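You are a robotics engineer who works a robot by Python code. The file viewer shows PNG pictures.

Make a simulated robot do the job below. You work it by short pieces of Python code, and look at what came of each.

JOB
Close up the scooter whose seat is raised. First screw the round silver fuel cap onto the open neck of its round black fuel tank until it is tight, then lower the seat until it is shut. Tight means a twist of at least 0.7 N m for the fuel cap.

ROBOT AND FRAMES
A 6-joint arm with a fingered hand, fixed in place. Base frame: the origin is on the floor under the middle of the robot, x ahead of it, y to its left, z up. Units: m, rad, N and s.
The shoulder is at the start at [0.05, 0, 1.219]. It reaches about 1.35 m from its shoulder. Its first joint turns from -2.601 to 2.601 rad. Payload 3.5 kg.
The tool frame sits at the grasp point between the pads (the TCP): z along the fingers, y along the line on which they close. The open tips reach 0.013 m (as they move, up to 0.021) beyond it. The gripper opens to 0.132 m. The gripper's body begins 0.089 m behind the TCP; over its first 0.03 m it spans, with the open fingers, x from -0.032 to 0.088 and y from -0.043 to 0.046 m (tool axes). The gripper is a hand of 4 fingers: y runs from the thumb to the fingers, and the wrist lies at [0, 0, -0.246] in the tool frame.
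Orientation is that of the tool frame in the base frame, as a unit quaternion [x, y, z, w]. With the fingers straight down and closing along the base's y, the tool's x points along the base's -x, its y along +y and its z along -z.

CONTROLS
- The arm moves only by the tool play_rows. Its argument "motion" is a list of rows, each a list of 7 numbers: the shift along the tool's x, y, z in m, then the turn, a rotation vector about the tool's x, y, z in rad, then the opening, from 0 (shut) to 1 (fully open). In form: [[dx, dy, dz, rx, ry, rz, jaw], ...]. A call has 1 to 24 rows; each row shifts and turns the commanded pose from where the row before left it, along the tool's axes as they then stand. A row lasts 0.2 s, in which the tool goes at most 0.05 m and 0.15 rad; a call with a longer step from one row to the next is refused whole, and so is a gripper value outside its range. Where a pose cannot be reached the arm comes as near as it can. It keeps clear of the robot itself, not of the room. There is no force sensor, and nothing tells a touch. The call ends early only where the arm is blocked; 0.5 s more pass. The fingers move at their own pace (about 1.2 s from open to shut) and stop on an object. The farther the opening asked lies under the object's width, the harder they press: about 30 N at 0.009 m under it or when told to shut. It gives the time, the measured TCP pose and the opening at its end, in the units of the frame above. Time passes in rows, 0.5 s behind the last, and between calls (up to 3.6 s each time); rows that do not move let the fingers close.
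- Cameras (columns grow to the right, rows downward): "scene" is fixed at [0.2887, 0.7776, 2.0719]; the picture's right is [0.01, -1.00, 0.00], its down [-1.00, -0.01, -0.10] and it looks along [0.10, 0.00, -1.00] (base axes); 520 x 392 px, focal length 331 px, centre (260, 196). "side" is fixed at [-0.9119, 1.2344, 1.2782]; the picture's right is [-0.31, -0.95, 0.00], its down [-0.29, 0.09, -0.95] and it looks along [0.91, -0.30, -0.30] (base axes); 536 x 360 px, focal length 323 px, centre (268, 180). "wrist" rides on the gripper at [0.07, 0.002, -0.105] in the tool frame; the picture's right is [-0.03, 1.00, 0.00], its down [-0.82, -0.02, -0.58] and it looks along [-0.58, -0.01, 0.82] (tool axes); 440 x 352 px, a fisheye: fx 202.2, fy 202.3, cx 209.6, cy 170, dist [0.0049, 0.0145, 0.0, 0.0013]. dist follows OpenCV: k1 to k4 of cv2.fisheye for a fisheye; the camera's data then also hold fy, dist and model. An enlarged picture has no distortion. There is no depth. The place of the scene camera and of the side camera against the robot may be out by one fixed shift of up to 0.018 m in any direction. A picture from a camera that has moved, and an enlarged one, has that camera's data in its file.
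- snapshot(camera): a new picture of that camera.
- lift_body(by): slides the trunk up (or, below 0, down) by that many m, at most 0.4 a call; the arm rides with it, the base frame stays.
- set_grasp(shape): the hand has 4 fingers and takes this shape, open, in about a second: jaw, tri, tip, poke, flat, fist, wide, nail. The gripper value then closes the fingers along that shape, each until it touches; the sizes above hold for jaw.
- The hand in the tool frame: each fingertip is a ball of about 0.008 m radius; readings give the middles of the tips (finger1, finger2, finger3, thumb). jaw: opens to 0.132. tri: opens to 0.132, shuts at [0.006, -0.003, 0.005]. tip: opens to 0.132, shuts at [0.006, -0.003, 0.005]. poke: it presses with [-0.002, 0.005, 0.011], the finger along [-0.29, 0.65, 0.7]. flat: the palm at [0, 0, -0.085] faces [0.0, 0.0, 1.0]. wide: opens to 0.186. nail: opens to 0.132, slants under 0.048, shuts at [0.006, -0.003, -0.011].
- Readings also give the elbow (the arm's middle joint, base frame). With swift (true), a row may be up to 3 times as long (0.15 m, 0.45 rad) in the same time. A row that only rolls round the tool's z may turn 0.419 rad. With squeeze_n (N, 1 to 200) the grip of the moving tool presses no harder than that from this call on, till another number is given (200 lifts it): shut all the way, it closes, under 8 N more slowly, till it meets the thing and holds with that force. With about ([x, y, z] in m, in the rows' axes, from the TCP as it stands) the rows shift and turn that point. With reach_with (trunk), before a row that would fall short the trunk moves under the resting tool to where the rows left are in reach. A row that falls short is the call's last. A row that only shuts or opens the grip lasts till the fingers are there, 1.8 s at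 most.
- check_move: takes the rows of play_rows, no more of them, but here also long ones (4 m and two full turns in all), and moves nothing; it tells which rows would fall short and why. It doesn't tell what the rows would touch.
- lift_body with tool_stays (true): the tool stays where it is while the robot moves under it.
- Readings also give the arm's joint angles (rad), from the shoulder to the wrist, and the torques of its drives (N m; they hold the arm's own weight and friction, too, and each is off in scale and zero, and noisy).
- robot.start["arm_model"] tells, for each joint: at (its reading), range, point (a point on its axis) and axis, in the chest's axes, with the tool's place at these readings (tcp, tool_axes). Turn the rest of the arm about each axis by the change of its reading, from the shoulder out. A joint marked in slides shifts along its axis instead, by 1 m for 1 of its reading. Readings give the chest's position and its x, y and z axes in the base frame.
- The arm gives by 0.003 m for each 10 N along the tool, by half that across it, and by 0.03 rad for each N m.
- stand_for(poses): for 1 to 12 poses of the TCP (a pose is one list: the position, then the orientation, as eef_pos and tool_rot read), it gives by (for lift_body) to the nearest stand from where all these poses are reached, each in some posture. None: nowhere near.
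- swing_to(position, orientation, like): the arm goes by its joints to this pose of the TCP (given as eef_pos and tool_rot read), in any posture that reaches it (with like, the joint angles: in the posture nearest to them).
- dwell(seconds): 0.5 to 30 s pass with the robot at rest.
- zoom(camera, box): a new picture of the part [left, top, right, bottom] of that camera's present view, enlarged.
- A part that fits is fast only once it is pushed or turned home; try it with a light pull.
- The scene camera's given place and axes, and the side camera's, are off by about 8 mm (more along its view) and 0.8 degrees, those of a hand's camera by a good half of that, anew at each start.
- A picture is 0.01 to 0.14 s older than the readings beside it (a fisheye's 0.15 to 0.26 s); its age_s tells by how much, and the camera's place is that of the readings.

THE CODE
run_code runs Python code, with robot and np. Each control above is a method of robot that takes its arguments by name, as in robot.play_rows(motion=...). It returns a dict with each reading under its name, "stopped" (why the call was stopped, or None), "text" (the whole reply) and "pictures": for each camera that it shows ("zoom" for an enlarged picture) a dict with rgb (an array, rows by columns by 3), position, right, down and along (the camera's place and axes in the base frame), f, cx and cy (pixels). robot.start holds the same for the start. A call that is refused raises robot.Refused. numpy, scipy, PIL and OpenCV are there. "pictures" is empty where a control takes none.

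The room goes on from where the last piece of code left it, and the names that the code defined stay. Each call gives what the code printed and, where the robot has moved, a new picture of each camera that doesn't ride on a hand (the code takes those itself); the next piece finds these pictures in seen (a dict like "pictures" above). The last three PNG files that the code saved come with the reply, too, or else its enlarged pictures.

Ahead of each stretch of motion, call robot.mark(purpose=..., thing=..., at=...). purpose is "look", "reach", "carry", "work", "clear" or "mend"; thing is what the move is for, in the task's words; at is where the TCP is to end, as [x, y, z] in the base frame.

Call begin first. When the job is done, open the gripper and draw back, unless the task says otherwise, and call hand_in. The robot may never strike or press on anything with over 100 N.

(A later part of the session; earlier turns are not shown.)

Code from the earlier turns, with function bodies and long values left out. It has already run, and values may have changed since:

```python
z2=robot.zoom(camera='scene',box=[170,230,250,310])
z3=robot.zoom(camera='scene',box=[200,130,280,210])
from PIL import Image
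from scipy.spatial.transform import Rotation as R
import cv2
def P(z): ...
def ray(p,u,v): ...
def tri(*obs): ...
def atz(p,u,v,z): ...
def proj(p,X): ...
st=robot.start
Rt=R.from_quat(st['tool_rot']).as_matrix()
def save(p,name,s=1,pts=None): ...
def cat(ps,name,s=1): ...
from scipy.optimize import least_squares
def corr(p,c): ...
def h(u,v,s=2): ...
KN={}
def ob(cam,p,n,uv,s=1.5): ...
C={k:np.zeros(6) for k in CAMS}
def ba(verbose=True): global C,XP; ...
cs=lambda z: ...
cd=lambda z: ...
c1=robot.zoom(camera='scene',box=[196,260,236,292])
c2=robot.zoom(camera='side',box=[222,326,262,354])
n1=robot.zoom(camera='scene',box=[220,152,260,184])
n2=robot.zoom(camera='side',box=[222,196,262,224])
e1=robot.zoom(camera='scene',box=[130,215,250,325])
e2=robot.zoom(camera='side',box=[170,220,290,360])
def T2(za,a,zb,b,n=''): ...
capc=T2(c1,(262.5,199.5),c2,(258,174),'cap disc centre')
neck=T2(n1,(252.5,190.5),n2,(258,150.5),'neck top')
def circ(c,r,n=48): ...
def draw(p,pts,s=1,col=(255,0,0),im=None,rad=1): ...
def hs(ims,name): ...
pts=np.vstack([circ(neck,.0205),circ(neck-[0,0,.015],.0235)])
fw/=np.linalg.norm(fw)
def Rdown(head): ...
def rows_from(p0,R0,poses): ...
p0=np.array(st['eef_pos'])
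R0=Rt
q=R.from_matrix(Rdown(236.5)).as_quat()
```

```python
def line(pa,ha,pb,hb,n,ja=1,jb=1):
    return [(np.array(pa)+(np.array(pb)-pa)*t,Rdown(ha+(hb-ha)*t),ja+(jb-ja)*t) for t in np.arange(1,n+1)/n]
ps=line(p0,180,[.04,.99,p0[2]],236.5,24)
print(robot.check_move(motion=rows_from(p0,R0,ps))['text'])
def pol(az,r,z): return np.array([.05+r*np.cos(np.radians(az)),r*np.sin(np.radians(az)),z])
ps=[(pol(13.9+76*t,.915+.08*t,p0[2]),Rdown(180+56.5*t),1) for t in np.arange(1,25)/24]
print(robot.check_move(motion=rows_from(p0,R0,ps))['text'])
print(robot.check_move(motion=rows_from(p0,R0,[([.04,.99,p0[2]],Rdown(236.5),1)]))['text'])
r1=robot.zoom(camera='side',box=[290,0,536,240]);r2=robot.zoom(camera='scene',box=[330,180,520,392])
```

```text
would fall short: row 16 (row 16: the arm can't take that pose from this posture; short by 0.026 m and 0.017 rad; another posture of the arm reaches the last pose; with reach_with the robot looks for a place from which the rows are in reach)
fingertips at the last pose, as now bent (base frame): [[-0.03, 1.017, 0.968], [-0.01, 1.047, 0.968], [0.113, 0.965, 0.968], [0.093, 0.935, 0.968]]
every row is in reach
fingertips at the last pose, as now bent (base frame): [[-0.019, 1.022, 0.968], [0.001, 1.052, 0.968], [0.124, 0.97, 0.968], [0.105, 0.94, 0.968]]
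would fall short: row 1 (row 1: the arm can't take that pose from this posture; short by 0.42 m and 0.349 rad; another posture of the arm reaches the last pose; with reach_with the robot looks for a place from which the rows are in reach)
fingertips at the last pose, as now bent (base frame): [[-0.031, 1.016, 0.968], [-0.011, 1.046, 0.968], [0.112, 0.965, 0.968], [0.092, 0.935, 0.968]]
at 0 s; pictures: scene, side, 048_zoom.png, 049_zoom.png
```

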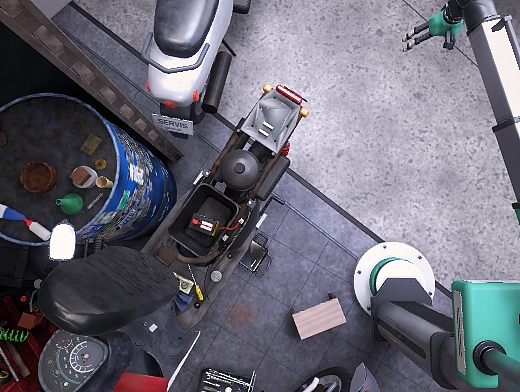

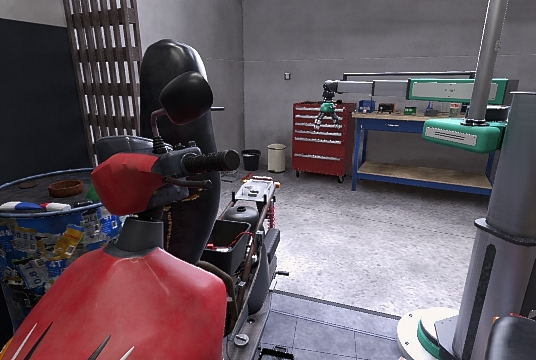

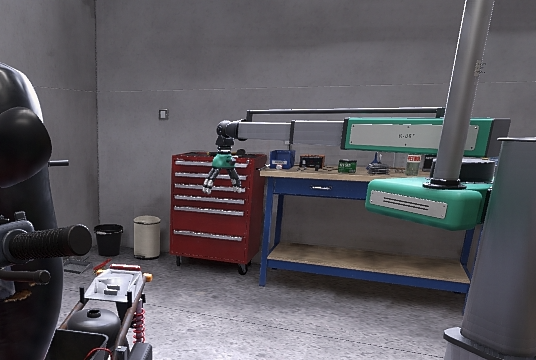

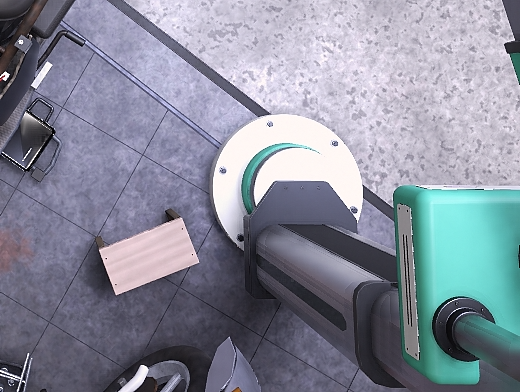

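```python
g1=robot.zoom(camera='scene',box=[30,225,190,345])
g2=robot.zoom(camera='side',box=[120,30,260,140])
g3=robot.zoom(camera='side',box=[120,130,260,290])
def gam(p,g=0.55,s=2):
    im=cv2.resize(np.ascontiguousarray(p['rgb']).astype(np.uint8),None,fx=s,fy=s,interpolation=cv2.INTER_CUBIC)
    return (255*(im/255.)**g).astype(np.uint8)
hs([gam(P(g1))],'a.png');hs([gam(P(g2))],'b.png');hs([gam(P(g3))],'c.png')
```

```text
at 0 s; pictures: a.png, b.png, c.png
```

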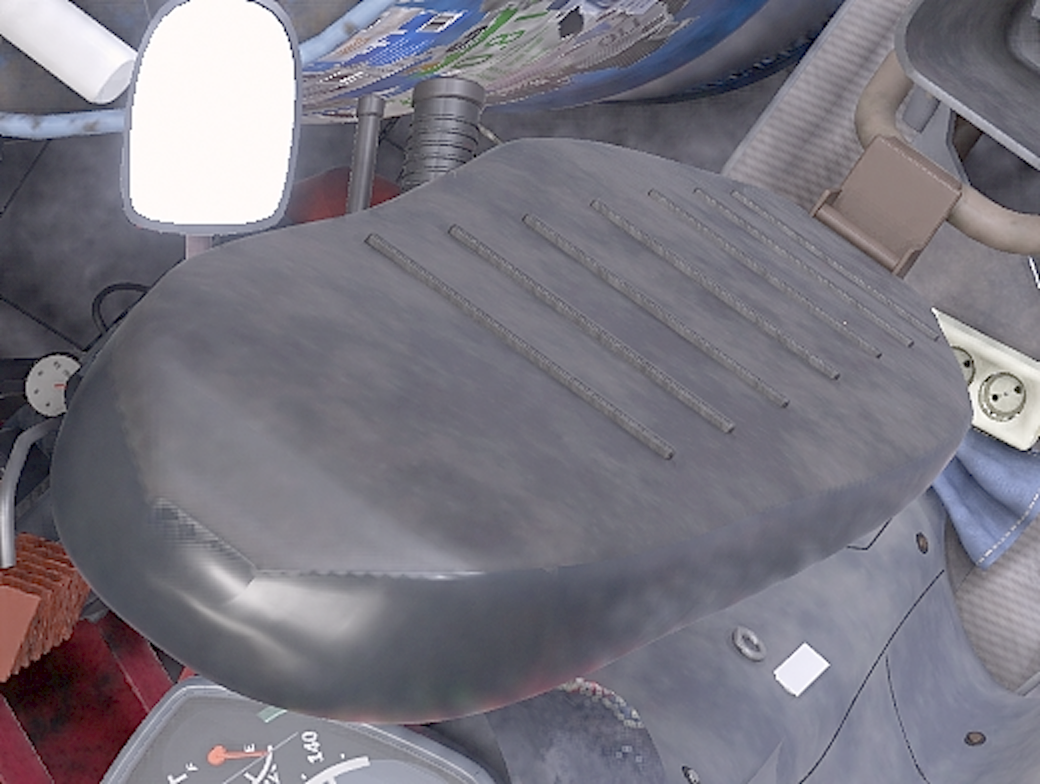

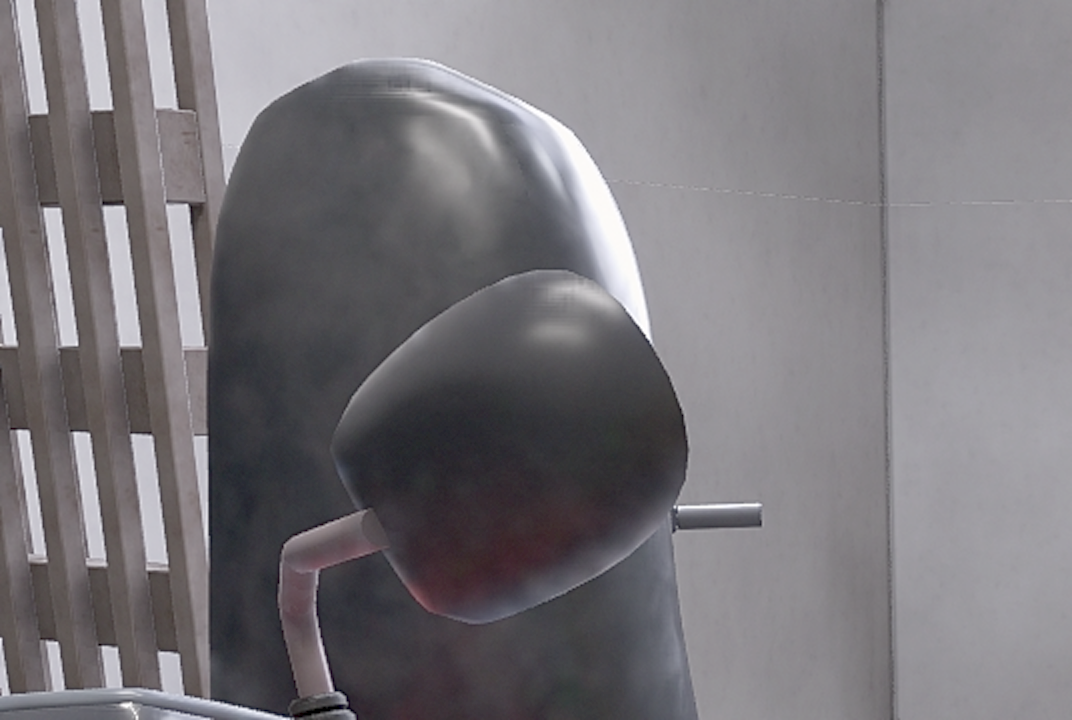

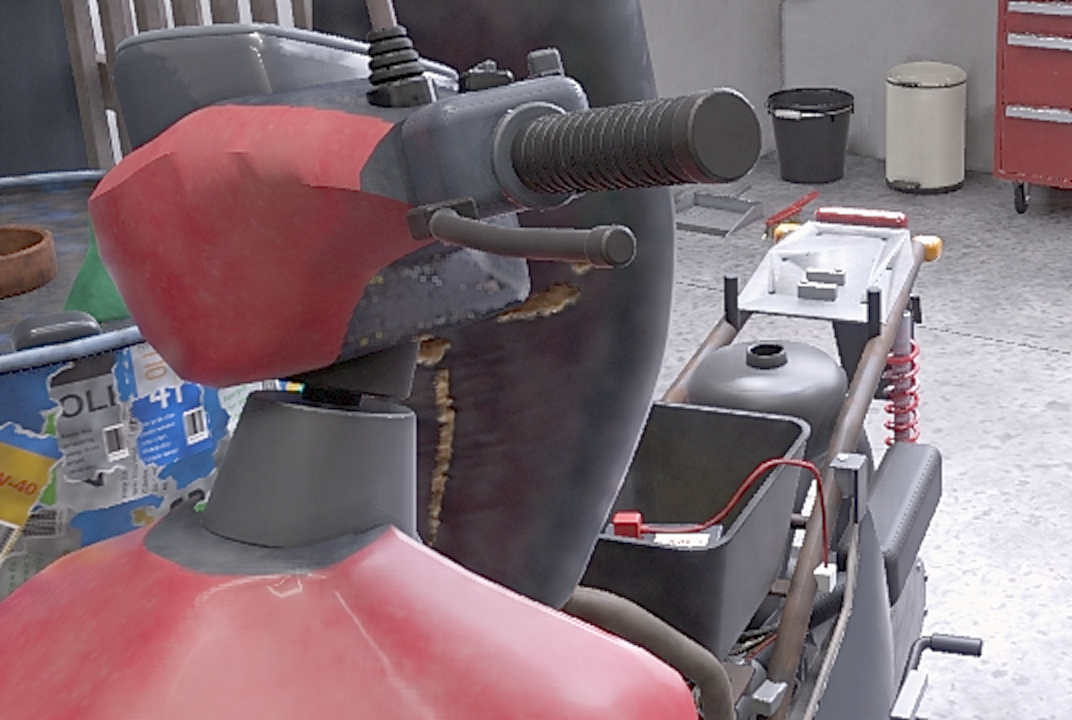

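```python
ang=np.radians(146.4);Fw=np.array([np.cos(ang),np.sin(ang),0]);Lf=np.cross([0,0,1.],Fw);O=np.array([neck[0],neck[1],0])
def toS(X): X=np.array(X)-O;return np.stack([X@Fw,X@Lf,X[...,2]],-1)
def frS(f,l,z): return O+f*Fw+l*Lf+np.array([0,0,z])
def sym(p,a,b):
    def r(x): return np.r_[proj(p,frS(x[0],x[1],x[2]))[0]-a,proj(p,frS(x[0],-x[1],x[2]))[0]-b]
    s=least_squares(r,[.5,.05,.8]);return s.x,np.round(s.fun,1)
G=cs(g1)
for a,b in [((671,455),(369,238)),((731,429),(453,230)),((786,404),(527,218)),((836,376),(595,203)),((879,354),(652,192)),((911,344),(697,190)),((937,337),(736,192))]:
    print('rib',*sym(G,h(*a),h(*b)))
print('hinge',*sym(G,h(898,272),h(815,212)))
print('bracket rear',*sym(G,h(961,186),h(881,135)))
print('tip',*sym(G,h(257,573),h(155,497)))
print('cap',toS(capc))
for k in ('postL','postR','bo1','bo2','hA','hB','tab'): print(k,toS(XP[k]))
def atl(p,u,v,l=0):
    o,d=ray(p,u,v);t=(l-(o-O)@Lf)/(d@Lf);return toS(o+t*d)
print('top side',atl(cd(g2),*h(400,58)))
print('tip mid',atl(G,*h(206,535)),'hinge mid',atl(G,*h(856,242)))
for l in (0.1,.12,.14):
    print(l,[atl(G,*h(u,v),l) for u,v in [(450,575),(560,568),(700,525),(850,475),(965,425)]])
print('cams',toS(G['position']),toS(cd(g2)['position']),'robot',toS([.05,0,0]))
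```

```text
rib [0.463  0.0687 1.2676] [-0.1  0.1  0.1 -0.1]
rib [0.4661 0.0684 1.2016] [-0.1  0.1  0.1 -0.1]
rib [0.4673 0.0686 1.1357] [ 0.1 -0.1 -0.1  0.1]
rib [0.4654 0.0683 1.071 ] [ 0.1 -0.2 -0.1  0.2]
rib [0.4647 0.0683 1.0063] [ 0.1 -0.1 -0.1  0.1]
rib [0.4694 0.0685 0.941 ] [ 0.2 -0.3 -0.2  0.3]
rib [0.4761 0.0681 0.8752] [ 0.3 -0.4 -0.3  0.4]
hinge [0.4628 0.0284 0.8644] [ 0.1 -0.2 -0.1  0.2]
bracket rear [0.4104 0.0268 0.8466] [-0.6  0.9  0.6 -0.9]
tip [0.5044 0.0191 1.4141] [ 0.1 -0.1 -0.1  0.1]
cap [0.4966 0.1689 0.324 ]
postL [-0.126  -0.0897  0.6837]
postR [-0.1264  0.0901  0.6833]
bo1 [-0.1857 -0.0169  0.6625]
bo2 [-0.22    0.0178  0.67  ]
hA [-0.3358 -0.044   0.6751]
hB [-0.3359  0.0459  0.6749]
tab [0.097  0.1181 0.5775]
top side [ 0.5445 -0.      1.3792]
tip mid [ 0.5044 -0.      1.414 ] hinge mid [0.4628 0.     0.8653]
0.1 [array([0.4128, 0.1   , 1.5419]), array([0.4372, 0.1   , 1.45  ]), array([0.4597, 0.1   , 1.3113]), array([0.4952, 0.1   , 1.0772]), array([0.5264, 0.1   , 0.8028])]
0.12 [array([0.3771, 0.12  , 1.618 ]), array([0.3979, 0.12  , 1.5396]), array([0.4171, 0.12  , 1.4212]), array([0.4474, 0.12  , 1.2213]), array([0.4741, 0.12  , 0.9869])]
0.14 [array([0.3413, 0.14  , 1.6941]), array([0.3586, 0.14  , 1.6291]), array([0.3745, 0.14  , 1.531 ]), array([0.3996, 0.14  , 1.3653]), array([0.4217, 0.14  , 1.171 ])]
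cams [0.1681 0.2369 2.063 ] [1.4231 0.5246 1.2791] robot [-0.0625  1.0207  0.    ]
at 0 s; pictures: none, as the robot has not moved
```

```python
k1=robot.zoom(camera='scene',box=[135,225,225,290]);k2=robot.zoom(camera='side',box=[180,230,270,290])
A=cs(k1);B=cd(k2)
ia=gam(A,.7);ib=gam(B,.6)
def grid(im,step=100):
    im=im.copy()
    for x in range(0,im.shape[1],step):
        cv2.line(im,(x,0),(x,8),(255,255,0),1);cv2.putText(im,str(x),(x+2,20),0,.4,(255,255,0),1)
    for y in range(step,im.shape[0],step):
        cv2.line(im,(0,y),(8,y),(255,255,0),1);cv2.putText(im,str(y),(10,y+4),0,.4,(255,255,0),1)
    return im
hs([grid(ia)],'a.png');hs([grid(ib)],'b.png')
print('tabs',sym(cs(z3),(309,356),(98,212)))
```

```text
tabs (array([0.0967, 0.1186, 0.5805]), array([ 0.2, -0.3, -0.2,  0.3]))
at 0 s; pictures: a.png, b.png
```

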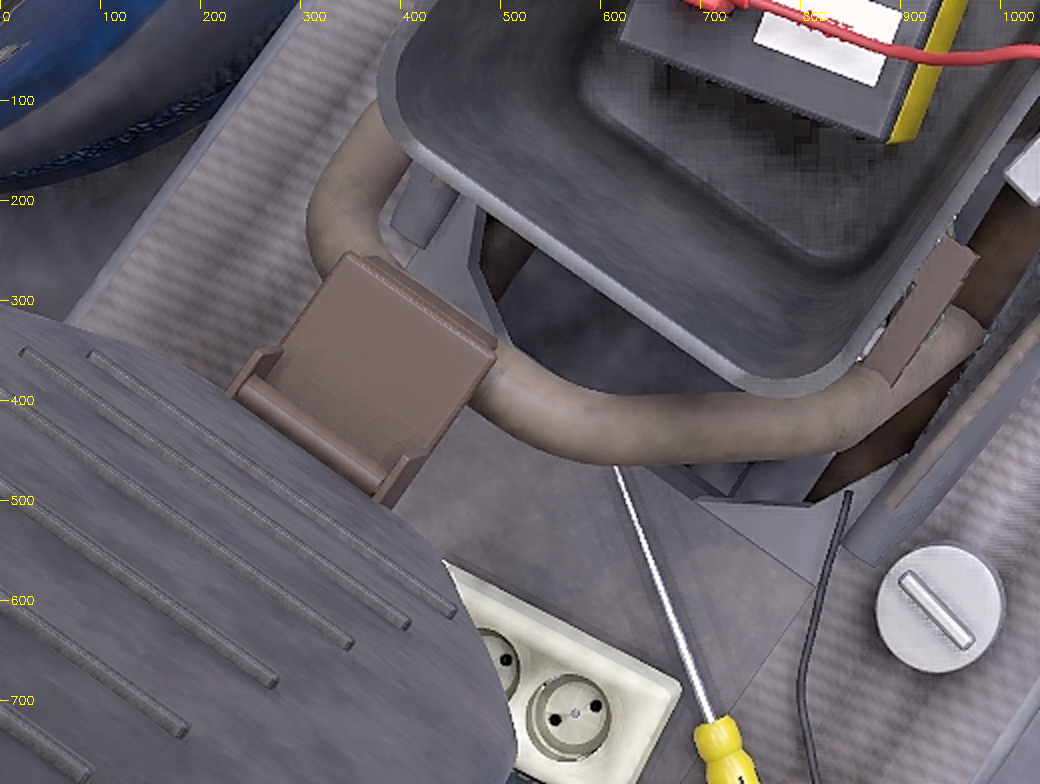

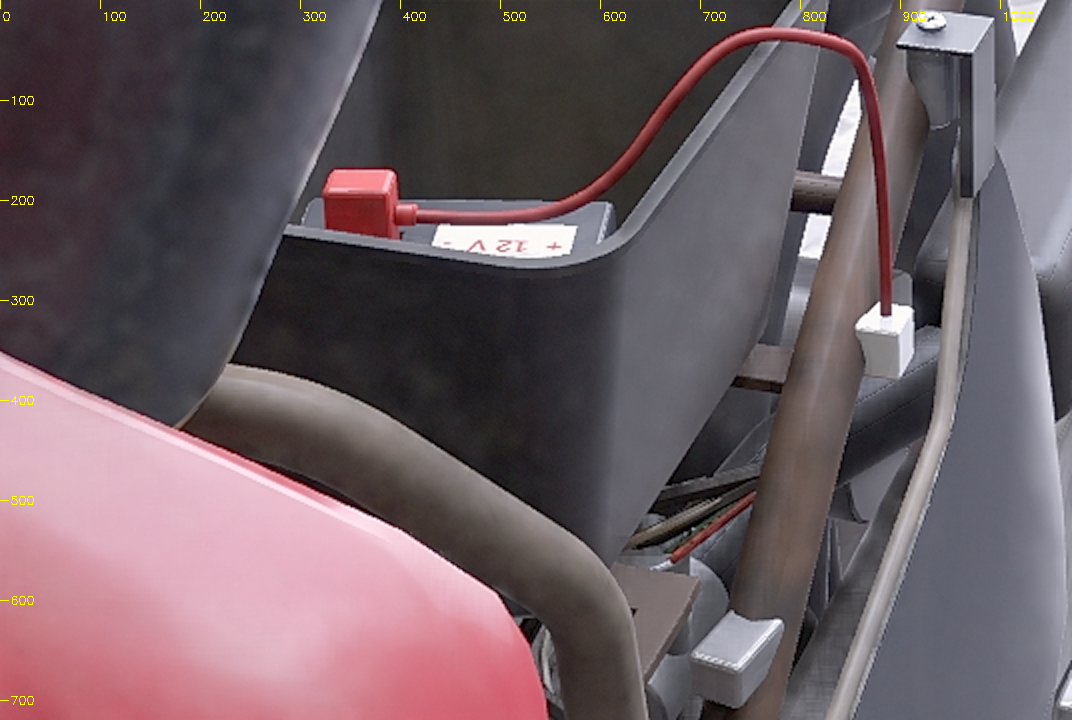

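```python
from scipy.interpolate import interp1d
def dens(pts,n=200):
    pts=np.array([h(*p) for p in pts],float);s=np.r_[0,np.cumsum(np.linalg.norm(np.diff(pts,axis=0),axis=1))]
    return interp1d(s,pts,axis=0)(np.linspace(0,s[-1],n))
hb=dens([(200,400),(260,410),(330,435),(420,485),(500,538),(570,585),(598,640),(605,715)])
for a in [(490,378),(550,415),(620,430),(700,428),(780,422),(840,410),(900,375)]:
    best=min((tri((A,*h(*a)),(B,*b))[1][0],i) for i,b in enumerate(hb))
    X,e=tri((A,*h(*a)),(B,*hb[best[1]]));print(a,best,toS(X))
hb=dens([(290,228),(400,242),(500,260),(560,262),(615,245),(660,185),(720,100),(790,15)])
for a in [(560,250),(650,315),(740,378),(790,385),(840,365),(900,280),(980,160)]:
    best=min((tri((A,*h(*a)),(B,*b))[1][0],i) for i,b in enumerate(hb))
    X,e=tri((A,*h(*a)),(B,*hb[best[1]]));print('box',a,best,toS(X))
for z in (.58,.6,.62,.64): print(z,toS(atz(A,*h(310,432),z)),toS(atz(A,*h(420,305),z)),toS(atz(A,*h(390,80),z)))
```

```text
(490, 378) (3.643263587681735e-05, 3) [ 0.4678 -0.008   0.6094]
(550, 415) (0.00012227021999660278, 32) [0.4668 0.0182 0.6065]
(620, 430) (0.00016557245906435658, 63) [0.4593 0.0412 0.5929]
(700, 428) (4.2158125942807526e-05, 99) [0.4459 0.0633 0.5694]
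(780, 422) (1.7368390885363218e-05, 135) [0.4313 0.0848 0.5429]
(840, 410) (1.2217699582577098e-05, 168) [0.4193 0.0988 0.5115]
(900, 375) (0.00601891488761706, 199) [0.4029 0.1013 0.4669]
box (560, 250) (0.0012729492237699097, 0) [ 0.4089 -0.0077  0.6387]
box (650, 315) (4.423722900552561e-05, 35) [0.4098 0.0325 0.6399]
box (740, 378) (9.046694847350252e-06, 73) [0.4099 0.073  0.6393]
box (790, 385) (0.00012409041566218196, 92) [0.4017 0.0897 0.6382]
box (840, 365) (0.0001101450901525436, 110) [0.3854 0.1006 0.639 ]
box (900, 280) (6.317876037130815e-05, 133) [0.3475 0.1012 0.6397]
box (980, 160) (5.1330690416942284e-05, 162) [0.2949 0.1006 0.6401]
0.58 [ 0.5293 -0.0582  0.58  ] [ 0.4666 -0.0514  0.58  ] [ 0.4035 -0.1113  0.58  ]
0.6 [ 0.5244 -0.0542  0.6   ] [ 0.4626 -0.0475  0.6   ] [ 0.4003 -0.1066  0.6   ]
0.62 [ 0.5195 -0.0502  0.62  ] [ 0.4585 -0.0436  0.62  ] [ 0.3971 -0.1019  0.62  ]
0.64 [ 0.5147 -0.0462  0.64  ] [ 0.4545 -0.0397  0.64  ] [ 0.3939 -0.0972  0.64  ]
at 0 s; pictures: none, as the robot has not moved
```

```python
S={}
def upd(r,show=True):
    S['p']=np.array(r['eef_pos']);S['R']=R.from_quat(r['tool_rot']).as_matrix();S['r']=r
    if show:
        x=S['R'][:,0]
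        print('t',r['time_s'],'p',S['p'],'head %.2f'%(np.degrees(np.arctan2(x[1],x[0]))%360),'z',S['R'][:,2],'w',r['width'],'stop',r['stopped'])
        print('   q',r['joint angles'],'tq',r['joint torques'],'chest z',r['chest position'][2])
    return r
def play(poses,p=None,Rm=None,**kw):
    rows=rows_from(S['p'] if p is None else p,S['R'] if Rm is None else Rm,poses)
    return upd(robot.play_rows(motion=rows,**kw))
def chk(poses,p=None,Rm=None):
    return robot.check_move(motion=rows_from(S['p'] if p is None else p,S['R'] if Rm is None else Rm,poses))['text'].split('\n')[0]
upd(st)
tgt=capc+0.03*Lf
az1=np.degrees(np.arctan2(tgt[1],tgt[0]-.05));r1_=np.hypot(tgt[1],tgt[0]-.05)
az0=np.degrees(np.arctan2(p0[1],p0[0]-.05));r0_=np.hypot(p0[1],p0[0]-.05)
N=28
path=[(pol(az0+(az1-az0)*t,r0_+(r1_-r0_)*t-0.07*np.sin(np.pi*t),p0[2]),Rdown(180+56.4*t),1-0.42*t) for t in np.arange(1,N+1)/N]
print(max(np.linalg.norm(a[0]-b[0]) for a,b in zip(path,path[1:])))
c=chk(path[:15]);print(c)
print(chk(path[:8:2]+path[8:]))
if c.startswith('every'):
    robot.mark(purpose='reach',thing='fuel cap',at=[.056,1.019,.33])
    r=play(path[:15])
    w1=robot.snapshot(camera='wrist');W1=w1['pictures']['wrist'];print(r['text'])
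    hs([gam(W1,.8)],'a.png')
```

```text
t 0.0 p [0.9376 0.22   0.9729] head 180.00 z [ 0.  0. -1.] w 0.1317 stop None
   q [-0.243, 0.0, 0.19, 0.246, 0.0, -1.571, -1.328] tq [-0.05, 0.04, 0.21, 0.33, 0.0, -0.03, 0.01] chest z 1.2185
0.048453928869769694
every row is in reach
every row is in reach
t 1.6 p [0.8278 0.4318 0.9724] head 191.02 z [-0.0034 -0.0064 -1.    ] w 0.1186 stop None
   q [-0.508, 0.0, 0.18, 0.232, -0.003, -1.576, -1.257] tq [0.5, 0.03, 0.19, 0.26, 0.08, -0.11, 0.01] chest z 1.2185
time_s: 1.6
eef_pos: [0.8278, 0.4318, 0.9724]
tool_rot: [-0.096, 0.995, -0.003, -0.002]
width: 0.1186
shape: jaw
fingertips: [[0.0182, 0.0675, 0.0048], [-0.0183, 0.0677, 0.0054], [-0.0182, -0.0675, 0.0046], [0.0178, -0.0683, 0.0051]]
joint angles: [-0.508, 0.0, 0.18, 0.232, -0.003, -1.576, -1.257]
joint torques: [0.5, 0.03, 0.19, 0.26, 0.08, -0.11, 0.01]
elbow: [0.7392, 0.3822, 1.2153]
out of reach, approached as far as the arm can: row 6 (row 6: the arm can't take that pose from this posture; short by 0.022 m and 0.017 rad)
joints allow a turn about the tool's z of: [4.189, -1.745]
trunk travel left (down, up): [-0.884, 0.086]
chest position: [-0.0001, 0.0007, 1.2185]
chest axes: [[1.0, -0.0001, -0.0001], [0.0001, 1.0, 0.0001], [0.0001, -0.0001, 1.0]]
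at 2 s; pictures: scene, side, a.png
```

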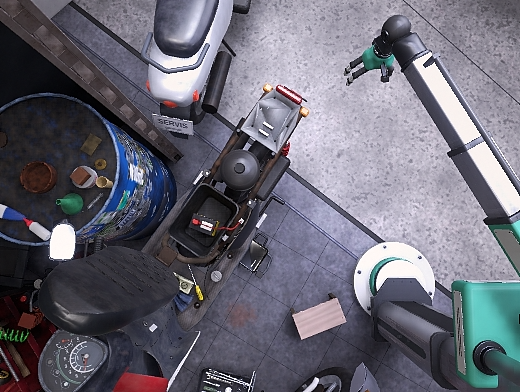

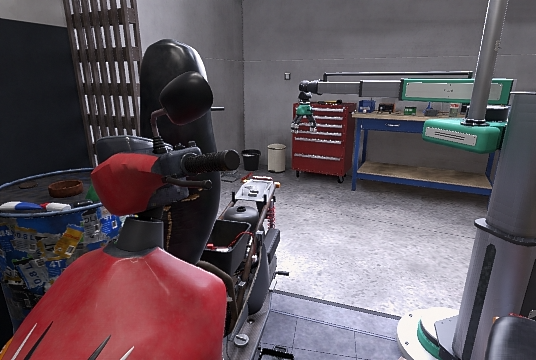

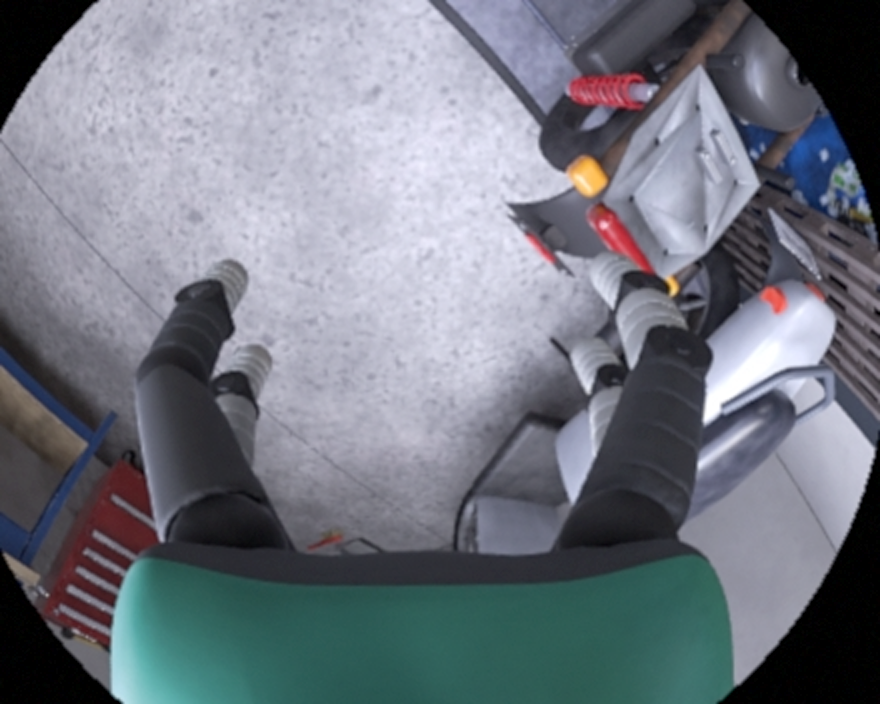

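```python
def azr(p): return np.degrees(np.arctan2(p[1],p[0]-.05)),np.hypot(p[1],p[0]-.05)
def head(Rm): return np.degrees(np.arctan2(Rm[1,0],Rm[0,0]))%360
aa,ra_=azr(S['p']);ha=head(S['R'])
for Rm,nm in ((S['R'],'meas'),(Rdown(ha),'level')):
  for dz in (-.002,-.001,0,.001,.002):
    N=23
    ps=[(pol(aa+(az1-aa)*t,ra_+(r1_-ra_)*t-0.05*np.sin(np.pi*t),S['p'][2]+dz),Rdown(ha+(236.4-ha)*t),.9-0.32*t) for t in np.arange(1,N+1)/N]
    t=robot.check_move(motion=rows_from(S['p'],Rm,ps))['text'];print(nm,dz,t[:130].split('\n')[0],t[-22:])
```

```text
meas -0.002 would fall short: row 3 (row 3: the arm can't take that pose from this posture; short by 0.031 m and 0.017 rad; no clear posture r  [0.086, 0.94, 0.963]]
meas -0.001 every row is in reach  [0.086, 0.94, 0.964]]
meas 0 every row is in reach  [0.086, 0.94, 0.965]]
meas 0.001 every row is in reach  [0.086, 0.94, 0.966]]
meas 0.002 every row is in reach  [0.086, 0.94, 0.967]]
level -0.002 would fall short: row 2 (row 2: the arm can't take that pose from this posture; short by 0.031 m and 0.017 rad; no clear posture r  [0.086, 0.94, 0.963]]
level -0.001 every row is in reach  [0.086, 0.94, 0.964]]
level 0 every row is in reach  [0.086, 0.94, 0.965]]
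level 0.001 every row is in reach  [0.086, 0.94, 0.966]]
level 0.002 every row is in reach  [0.086, 0.94, 0.967]]
at 2 s; pictures: scene, side
```

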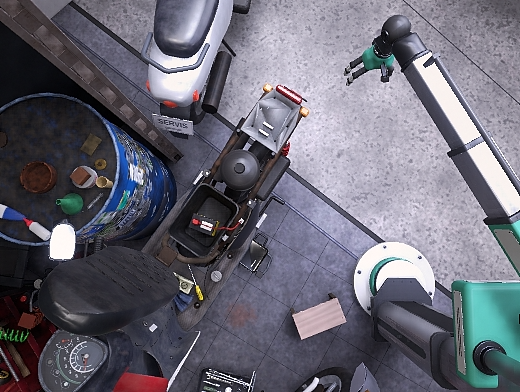

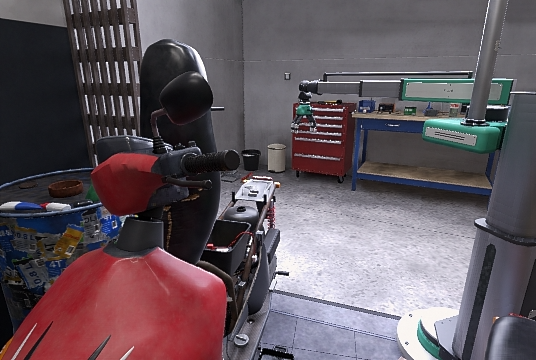

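```python
def quat(Rm): return [float(v) for v in R.from_matrix(Rm).as_quat()]
def like_down(p,hd):
    az,r=azr(p);e=r-.48
    return [float(-np.radians(az)),0,float(e/2),float(e/2),0,-1.571,float(np.radians(90-(hd-az)))]
tp=np.array([tgt[0],tgt[1],0.9725])
robot.mark(purpose='reach',thing='fuel cap',at=[.056,1.019,.33])
r=upd(robot.swing_to(position=[float(v) for v in tp],orientation=quat(Rdown(236.4)),like=like_down(tp,236.4)))
W2=robot.snapshot(camera='wrist')['pictures']['wrist']
SC2=robot.snapshot(camera='scene')['pictures']['scene'];SD2=robot.snapshot(camera='side')['pictures']['side'];r2_=r
h3=robot.zoom(camera='side',box=[170,80,290,170]);h4=robot.zoom(camera='scene',box=[150,240,270,330])
hs([gam(W2,.7)],'a.png');hs([gam(P(h3),.8,1.5),gam(P(h4),.8,1.5)],'b.png')
```

```text
t 5.9 p [0.0393 0.9938 0.9724] head 236.31 z [ 0.0036 -0.0026 -1.    ] w 0.1192 stop None
   q [-1.583, 0.0, 0.237, 0.278, -0.005, -1.574, -0.967] tq [0.75, 0.02, -0.29, -0.28, 0.09, -0.01, 0.0] chest z 1.2185
at 6 s; pictures: scene, side, a.png, b.png
```

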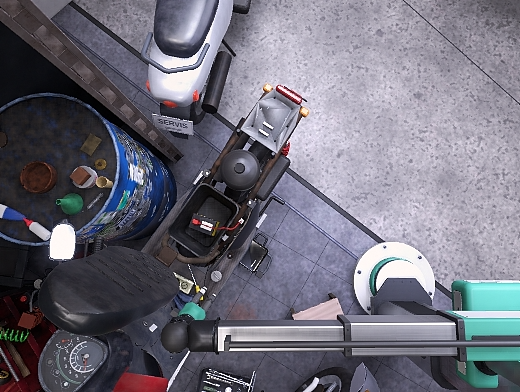

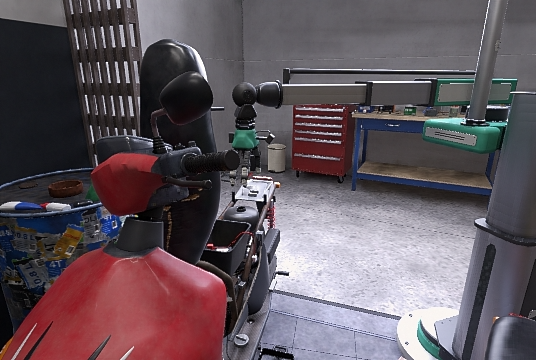

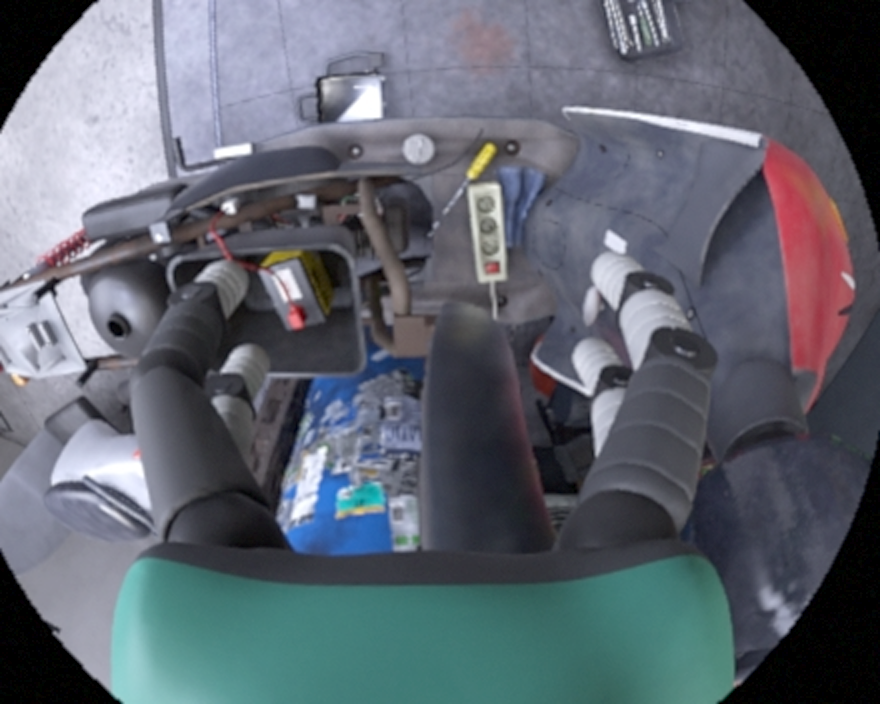

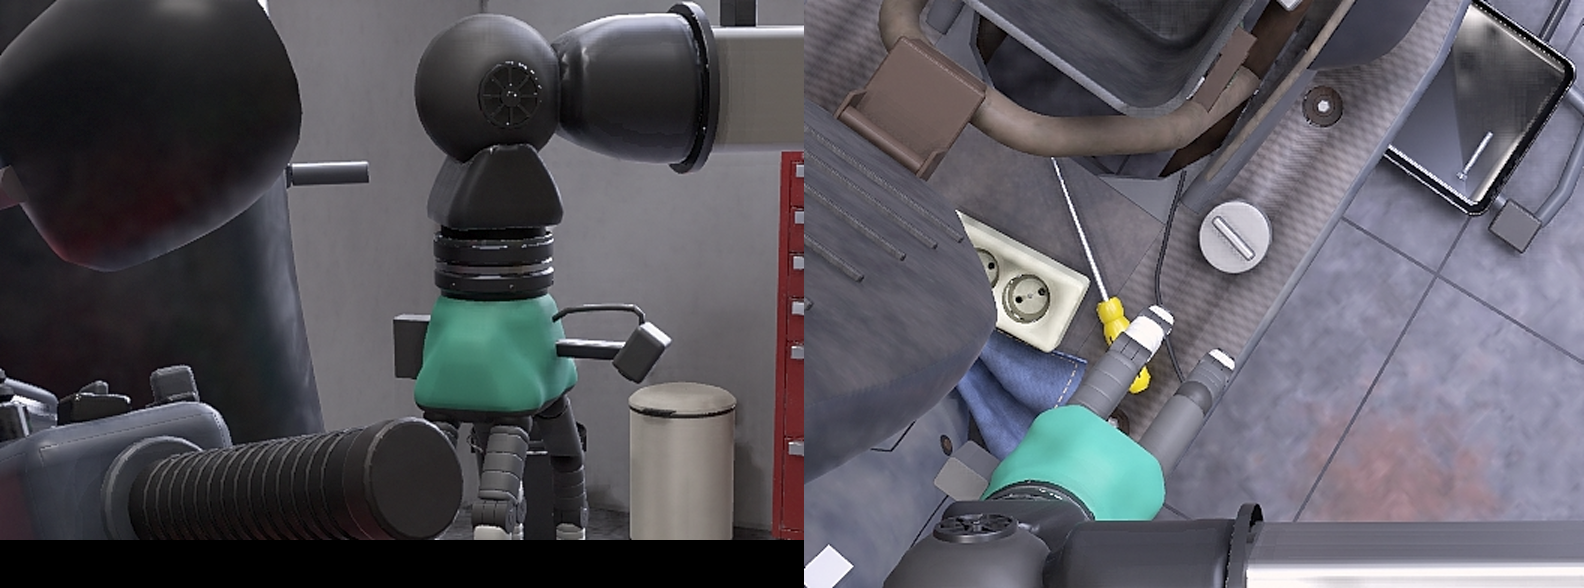

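```python
KN['wr2']=S['p']-0.246*S['R'][:,2]
ob('side',P(h3),'wr2',h(487,87,1.5),2)
for n,a in [('rib',(418.5,149.5)),('bolt',(354,151)),('neck',(116,327)),('tab',(157,234))]: ob('wrist',W2,n,h(*a),1)
ba(False);print(C,XP['rib'],XP['neck'])
r=upd(robot.lift_body(by=-0.4))
W3=robot.snapshot(camera='wrist')['pictures']['wrist']
r=upd(robot.lift_body(by=-0.17))
W4=robot.snapshot(camera='wrist')['pictures']['wrist']
h5=robot.zoom(camera='side',box=[200,280,290,360])
cw=lambda p:corr(p,C['wrist'])
hs([draw(cw(W3),circ(capc,.028,24),2,im=gam(W3,.7))],'a.png');hs([draw(cw(W4),circ(capc,.028,24),2,im=gam(W4,.8))],'b.png');hs([gam(P(h5),.8)],'c.png')
```

```text
{'scene': array([-0.0059, -0.0017,  0.018 ,  0.0089, -0.0052,  0.0017]), 'side': array([-0.0076,  0.0128,  0.0095,  0.0018,  0.0119,  0.0002]), 'wrist': array([-0.0015,  0.0003, -0.0115,  0.0017,  0.0013, -0.0024])} [0.0645 1.0156 0.3269] [0.5674 0.882  0.6442]
t 10.8 p [0.0395 0.994  0.5727] head 236.31 z [ 0.0036 -0.0026 -1.    ] w 0.1192 stop None
   q [-1.583, 0.0, 0.237, 0.278, -0.003, -1.573, -0.969] tq [0.0, 0.04, -0.17, -0.19, 0.0, -0.03, 0.01] chest z 0.8194
t 13.0 p [0.0373 0.9938 0.4014] head 236.31 z [ 0.0036 -0.0026 -1.    ] w 0.1192 stop None
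   q [-1.583, 0.0, 0.237, 0.278, -0.003, -1.573, -0.969] tq [-0.48, 0.04, -0.11, 0.01, -0.04, -0.06, 0.04] chest z 0.6483
at 13 s; pictures: scene, side, a.png, b.png, c.png
```

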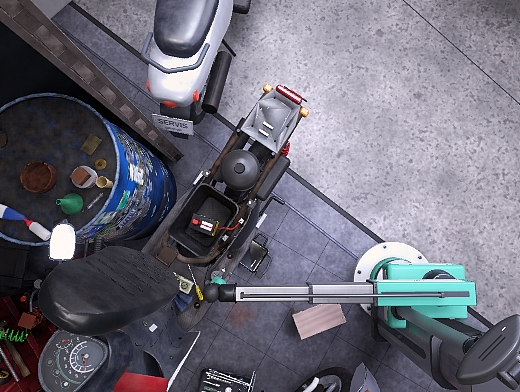

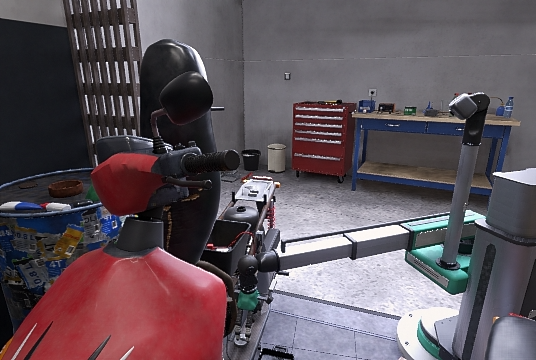

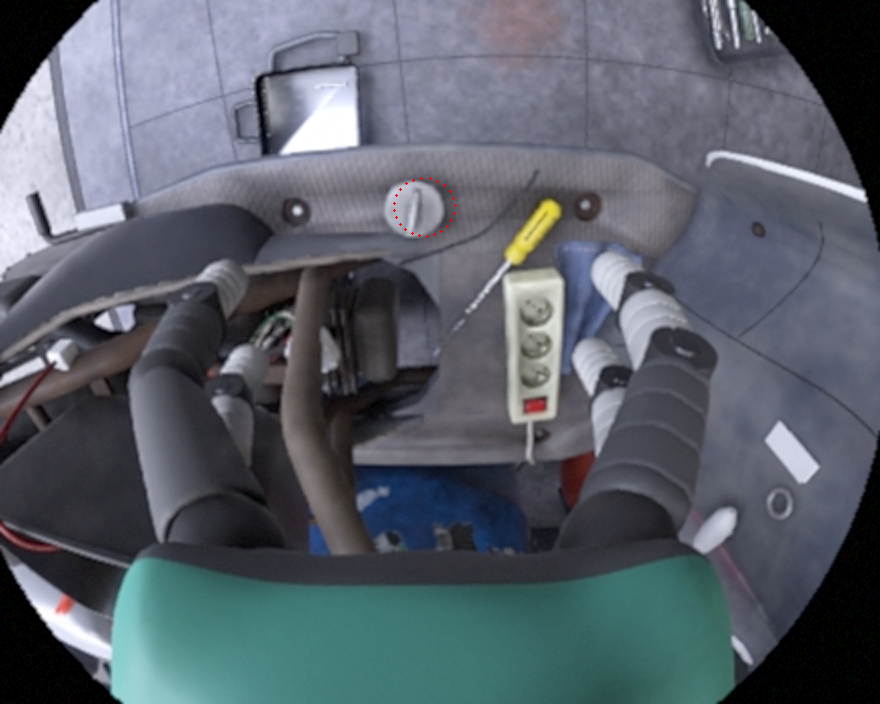

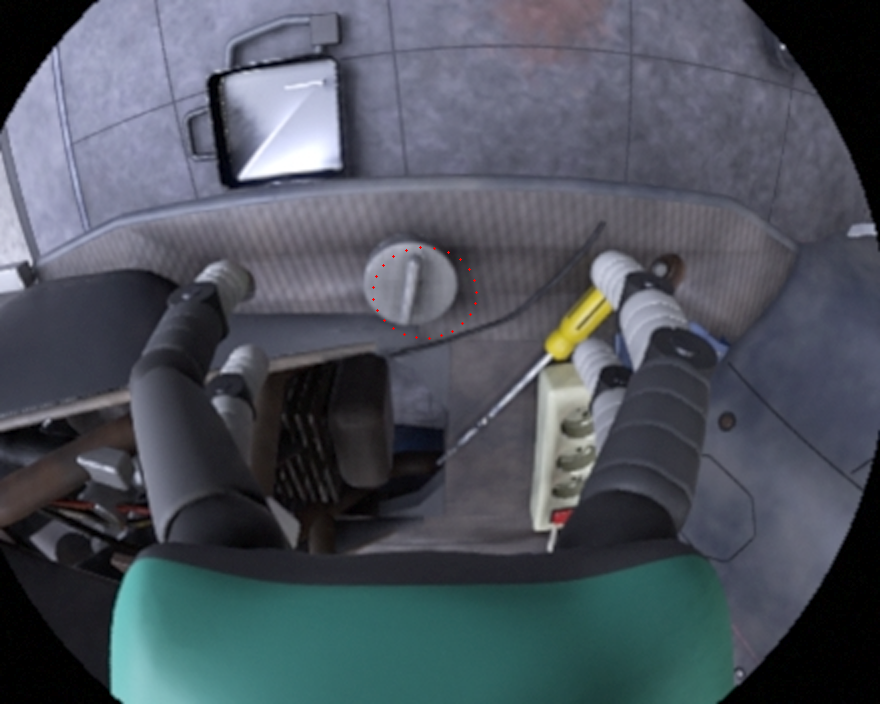

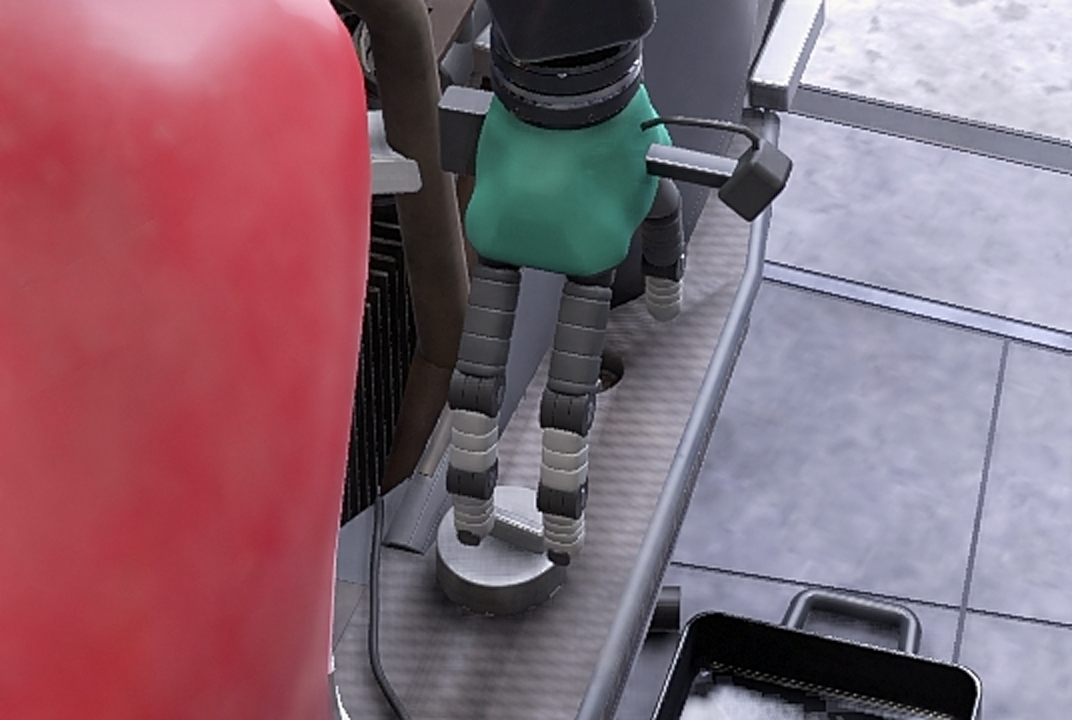

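```python
wz=robot.zoom(camera='wrist',box=[165,105,245,175]);WZ=P(wz)
print({k:v for k,v in WZ.items() if k!='rgb'});print({k:v for k,v in W4.items() if k!='rgb'})
h6=robot.zoom(camera='scene',box=[190,255,250,305])
print(r['fingertips'])
a=cv2.resize(W3['rgb'][70:140,130:310].astype(np.uint8),None,fx=6,fy=6,interpolation=cv2.INTER_CUBIC)
hs([grid(gam(WZ,.9))],'a.png');hs([grid(a)],'b.png');hs([grid(gam(P(h6),.8))],'c.png')
```

```text
{'position': array([-0.001 ,  0.9381,  0.5063]), 'right': array([-0.8164,  0.5775, -0.0052]), 'down': array([0.4693, 0.6686, 0.5768]), 'along': array([ 0.3365,  0.4685, -0.8169]), 'f': 1059.8, 'cx': 245.6, 'cy': 386.0, 'age_s': 0.249}
{'position': array([-0.001 ,  0.9381,  0.5063]), 'right': array([-0.8164,  0.5775, -0.0052]), 'down': array([0.4693, 0.6686, 0.5768]), 'along': array([ 0.3365,  0.4685, -0.8169]), 'f': 202.2, 'cx': 209.6, 'cy': 170.0, 'fy': 202.3, 'dist': array([0.0049, 0.0145, 0.    , 0.0013]), 'model': 'fisheye', 'age_s': 0.249}
[[0.0182, 0.0675, 0.0048], [-0.0183, 0.0677, 0.0054], [-0.0182, -0.0675, 0.0046], [0.0178, -0.0683, 0.0051]]
at 13 s; pictures: a.png, b.png, c.png
```

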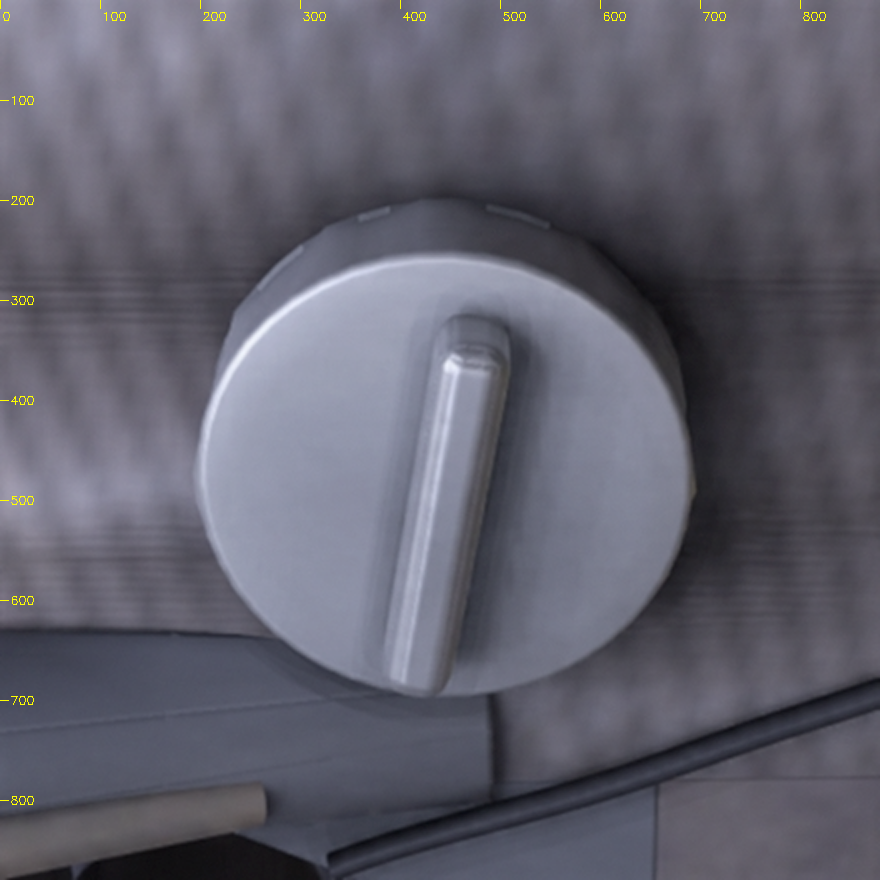

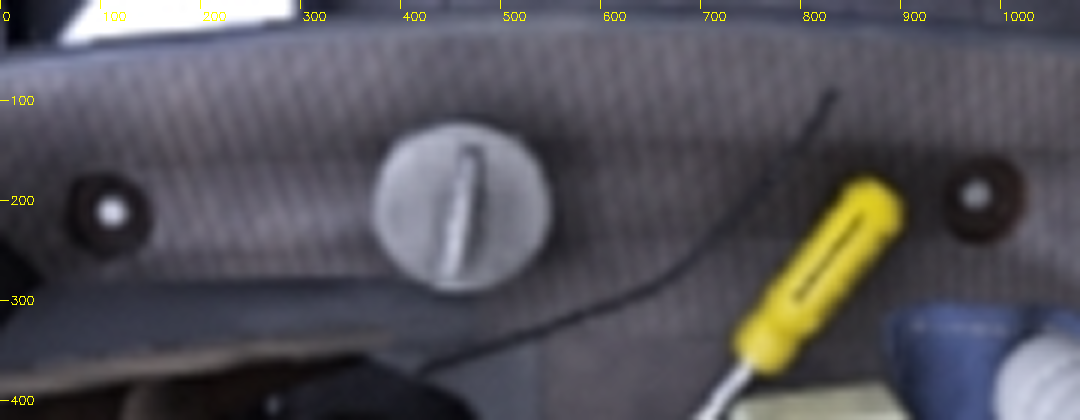

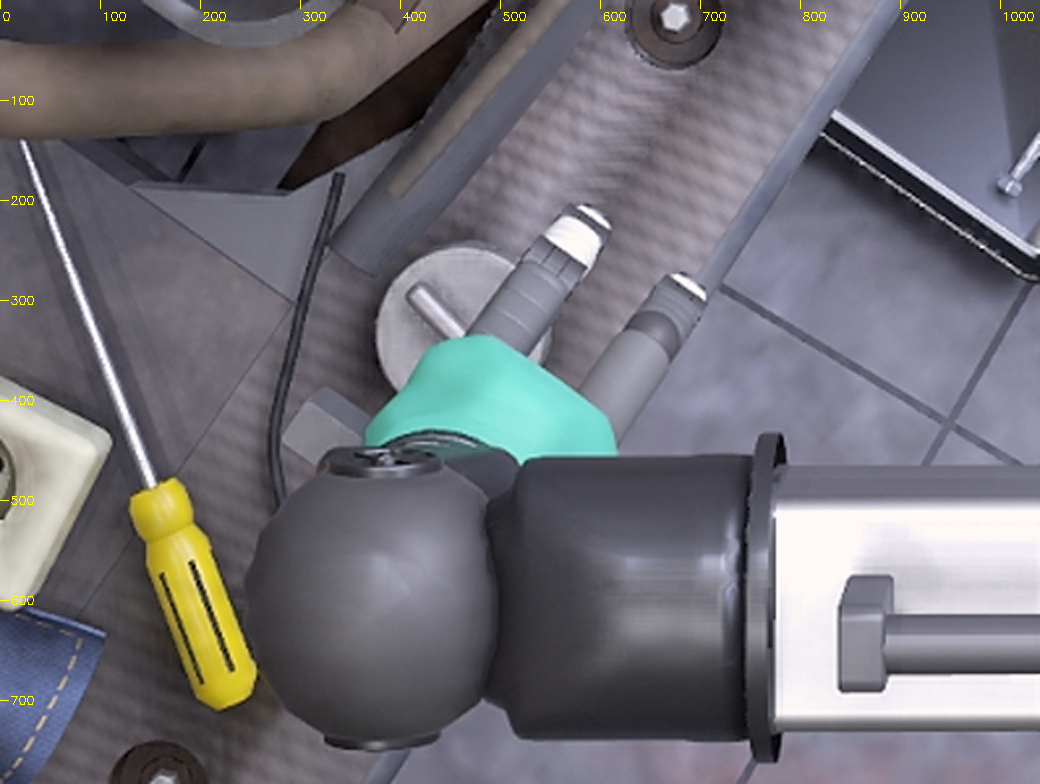

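```python
def shift(p,d): p['position']=np.array(p['position'])+d
xy=np.array([0.0387,0.9939])
shift(W2,np.r_[xy,.9724]-np.array(r2_['eef_pos']));shift(W3,np.r_[xy,.5724]-[0.0395,0.994,0.5727])
d4=np.r_[xy,.4022]-S['p'];shift(W4,d4);shift(WZ,d4)
p4=np.r_[xy,.4022];R4=S['R']
KN['wr2']=np.r_[xy,.9724]-0.246*R4[:,2];KN['wr4']=p4-0.246*R4[:,2]
tp4=p4+np.array(r['fingertips'])@R4.T
for i in range(4): KN['u%d'%i]=tp4[i]
ob('scene',P(h6),'wr4',h(372,600),3)
for n,a in [('u0',(564,541)),('u1',(474,523)),('u3',(664,303))]: ob('side',P(h5),n,h(*a),3)
for n,a,b,c in [('trim',(265,803),(212,88),(148,85)),('cab',(330,863),(168,74),(82,120)),('disc',(444.5,480),(262.5,199.5),(258,173))]:
    ob('wrist',WZ,n,h(*a),2.5);ob('scene',P(c1),n,b,3);ob('side',P(c2),n,c,3)
ob('wrist',WZ,'rib',h(443,526),3)
f3=lambda u,v:(130+(u+.5)/6-.5,70+(v+.5)/6-.5)
ob('wrist',W3,'rib',f3(460,214),.5);ob('wrist',W3,'disc',f3(462,208),.5);ob('wrist',W3,'bolt',f3(112,212),.5);ob('wrist',W3,'cab',f3(418,373),.7)
ob('wrist',W3,'boltF',f3(975,193),.5);ob('scene',P(z2),'boltF',(198,370),1.5);ob('wrist',W2,'boltF',h(511,148),1)
ba()
pts=np.array([atz(cw(WZ),*h(u,v),XP['disc'][2]) for u,v in [(197,470),(692,480),(445,253),(445,697),(275,315),(610,310),(270,635),(620,630)]])
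s=least_squares(lambda x:np.hypot(*(pts[:,:2]-x[:2]).T)-x[2],[.06,1.01,.028]);print(s.x,s.fun)
```

```text
scene [-0.0128  0.0028  0.0186  0.012  -0.0011  0.0026]
side [-0.0063  0.0159  0.0028  0.0026  0.0108  0.0001]
wrist [-0.0024  0.0022 -0.0137  0.0051  0.0044 -0.0018]
  res wrist t1 [-0.2271 -3.3847]
  res side u0 [-3.4003 -5.1556]
  res side u1 [-2.8804 -4.7845]
  res side u3 [-3.5195 -3.432 ]
  res wrist cab [-0.1832  4.3834]
bo1 [0.7318 0.794  0.6571]
bo2 [0.741  0.7462 0.6649]
bolt [0.1668 0.9502 0.2884]
boltF [-0.0856  1.1139  0.2912]
cab [0.1149 1.0592 0.2978]
disc [0.0649 1.0164 0.3109]
fb1 [0.2097 0.0471 0.0539]
fb2 [0.0619 0.2019 0.0508]
hA [0.8714 0.7332 0.6709]
hB [0.8215 0.6584 0.6708]
hC [0.8271 0.7933 0.6553]
hD [0.7489 0.6769 0.6561]
hE [0.7559 0.8293 0.6375]
hF [0.6884 0.7301 0.6382]
neck [0.568  0.883  0.6417]
postL [0.7226 0.8878 0.6777]
postR [0.623  0.7382 0.6775]
rib [0.0651 1.0164 0.3204]
sc1 [0.0227 0.0459 0.1553]
sc2 [ 0.0219 -0.0019  0.1568]
tab [0.4228 0.8381 0.5695]
trim [0.1092 1.0395 0.31  ]
[0.0654 1.0169 0.0271] [-0.      0.0001  0.     -0.0001 -0.0003  0.0002  0.0004 -0.0003]
at 13 s; pictures: none, as the robot has not moved
```

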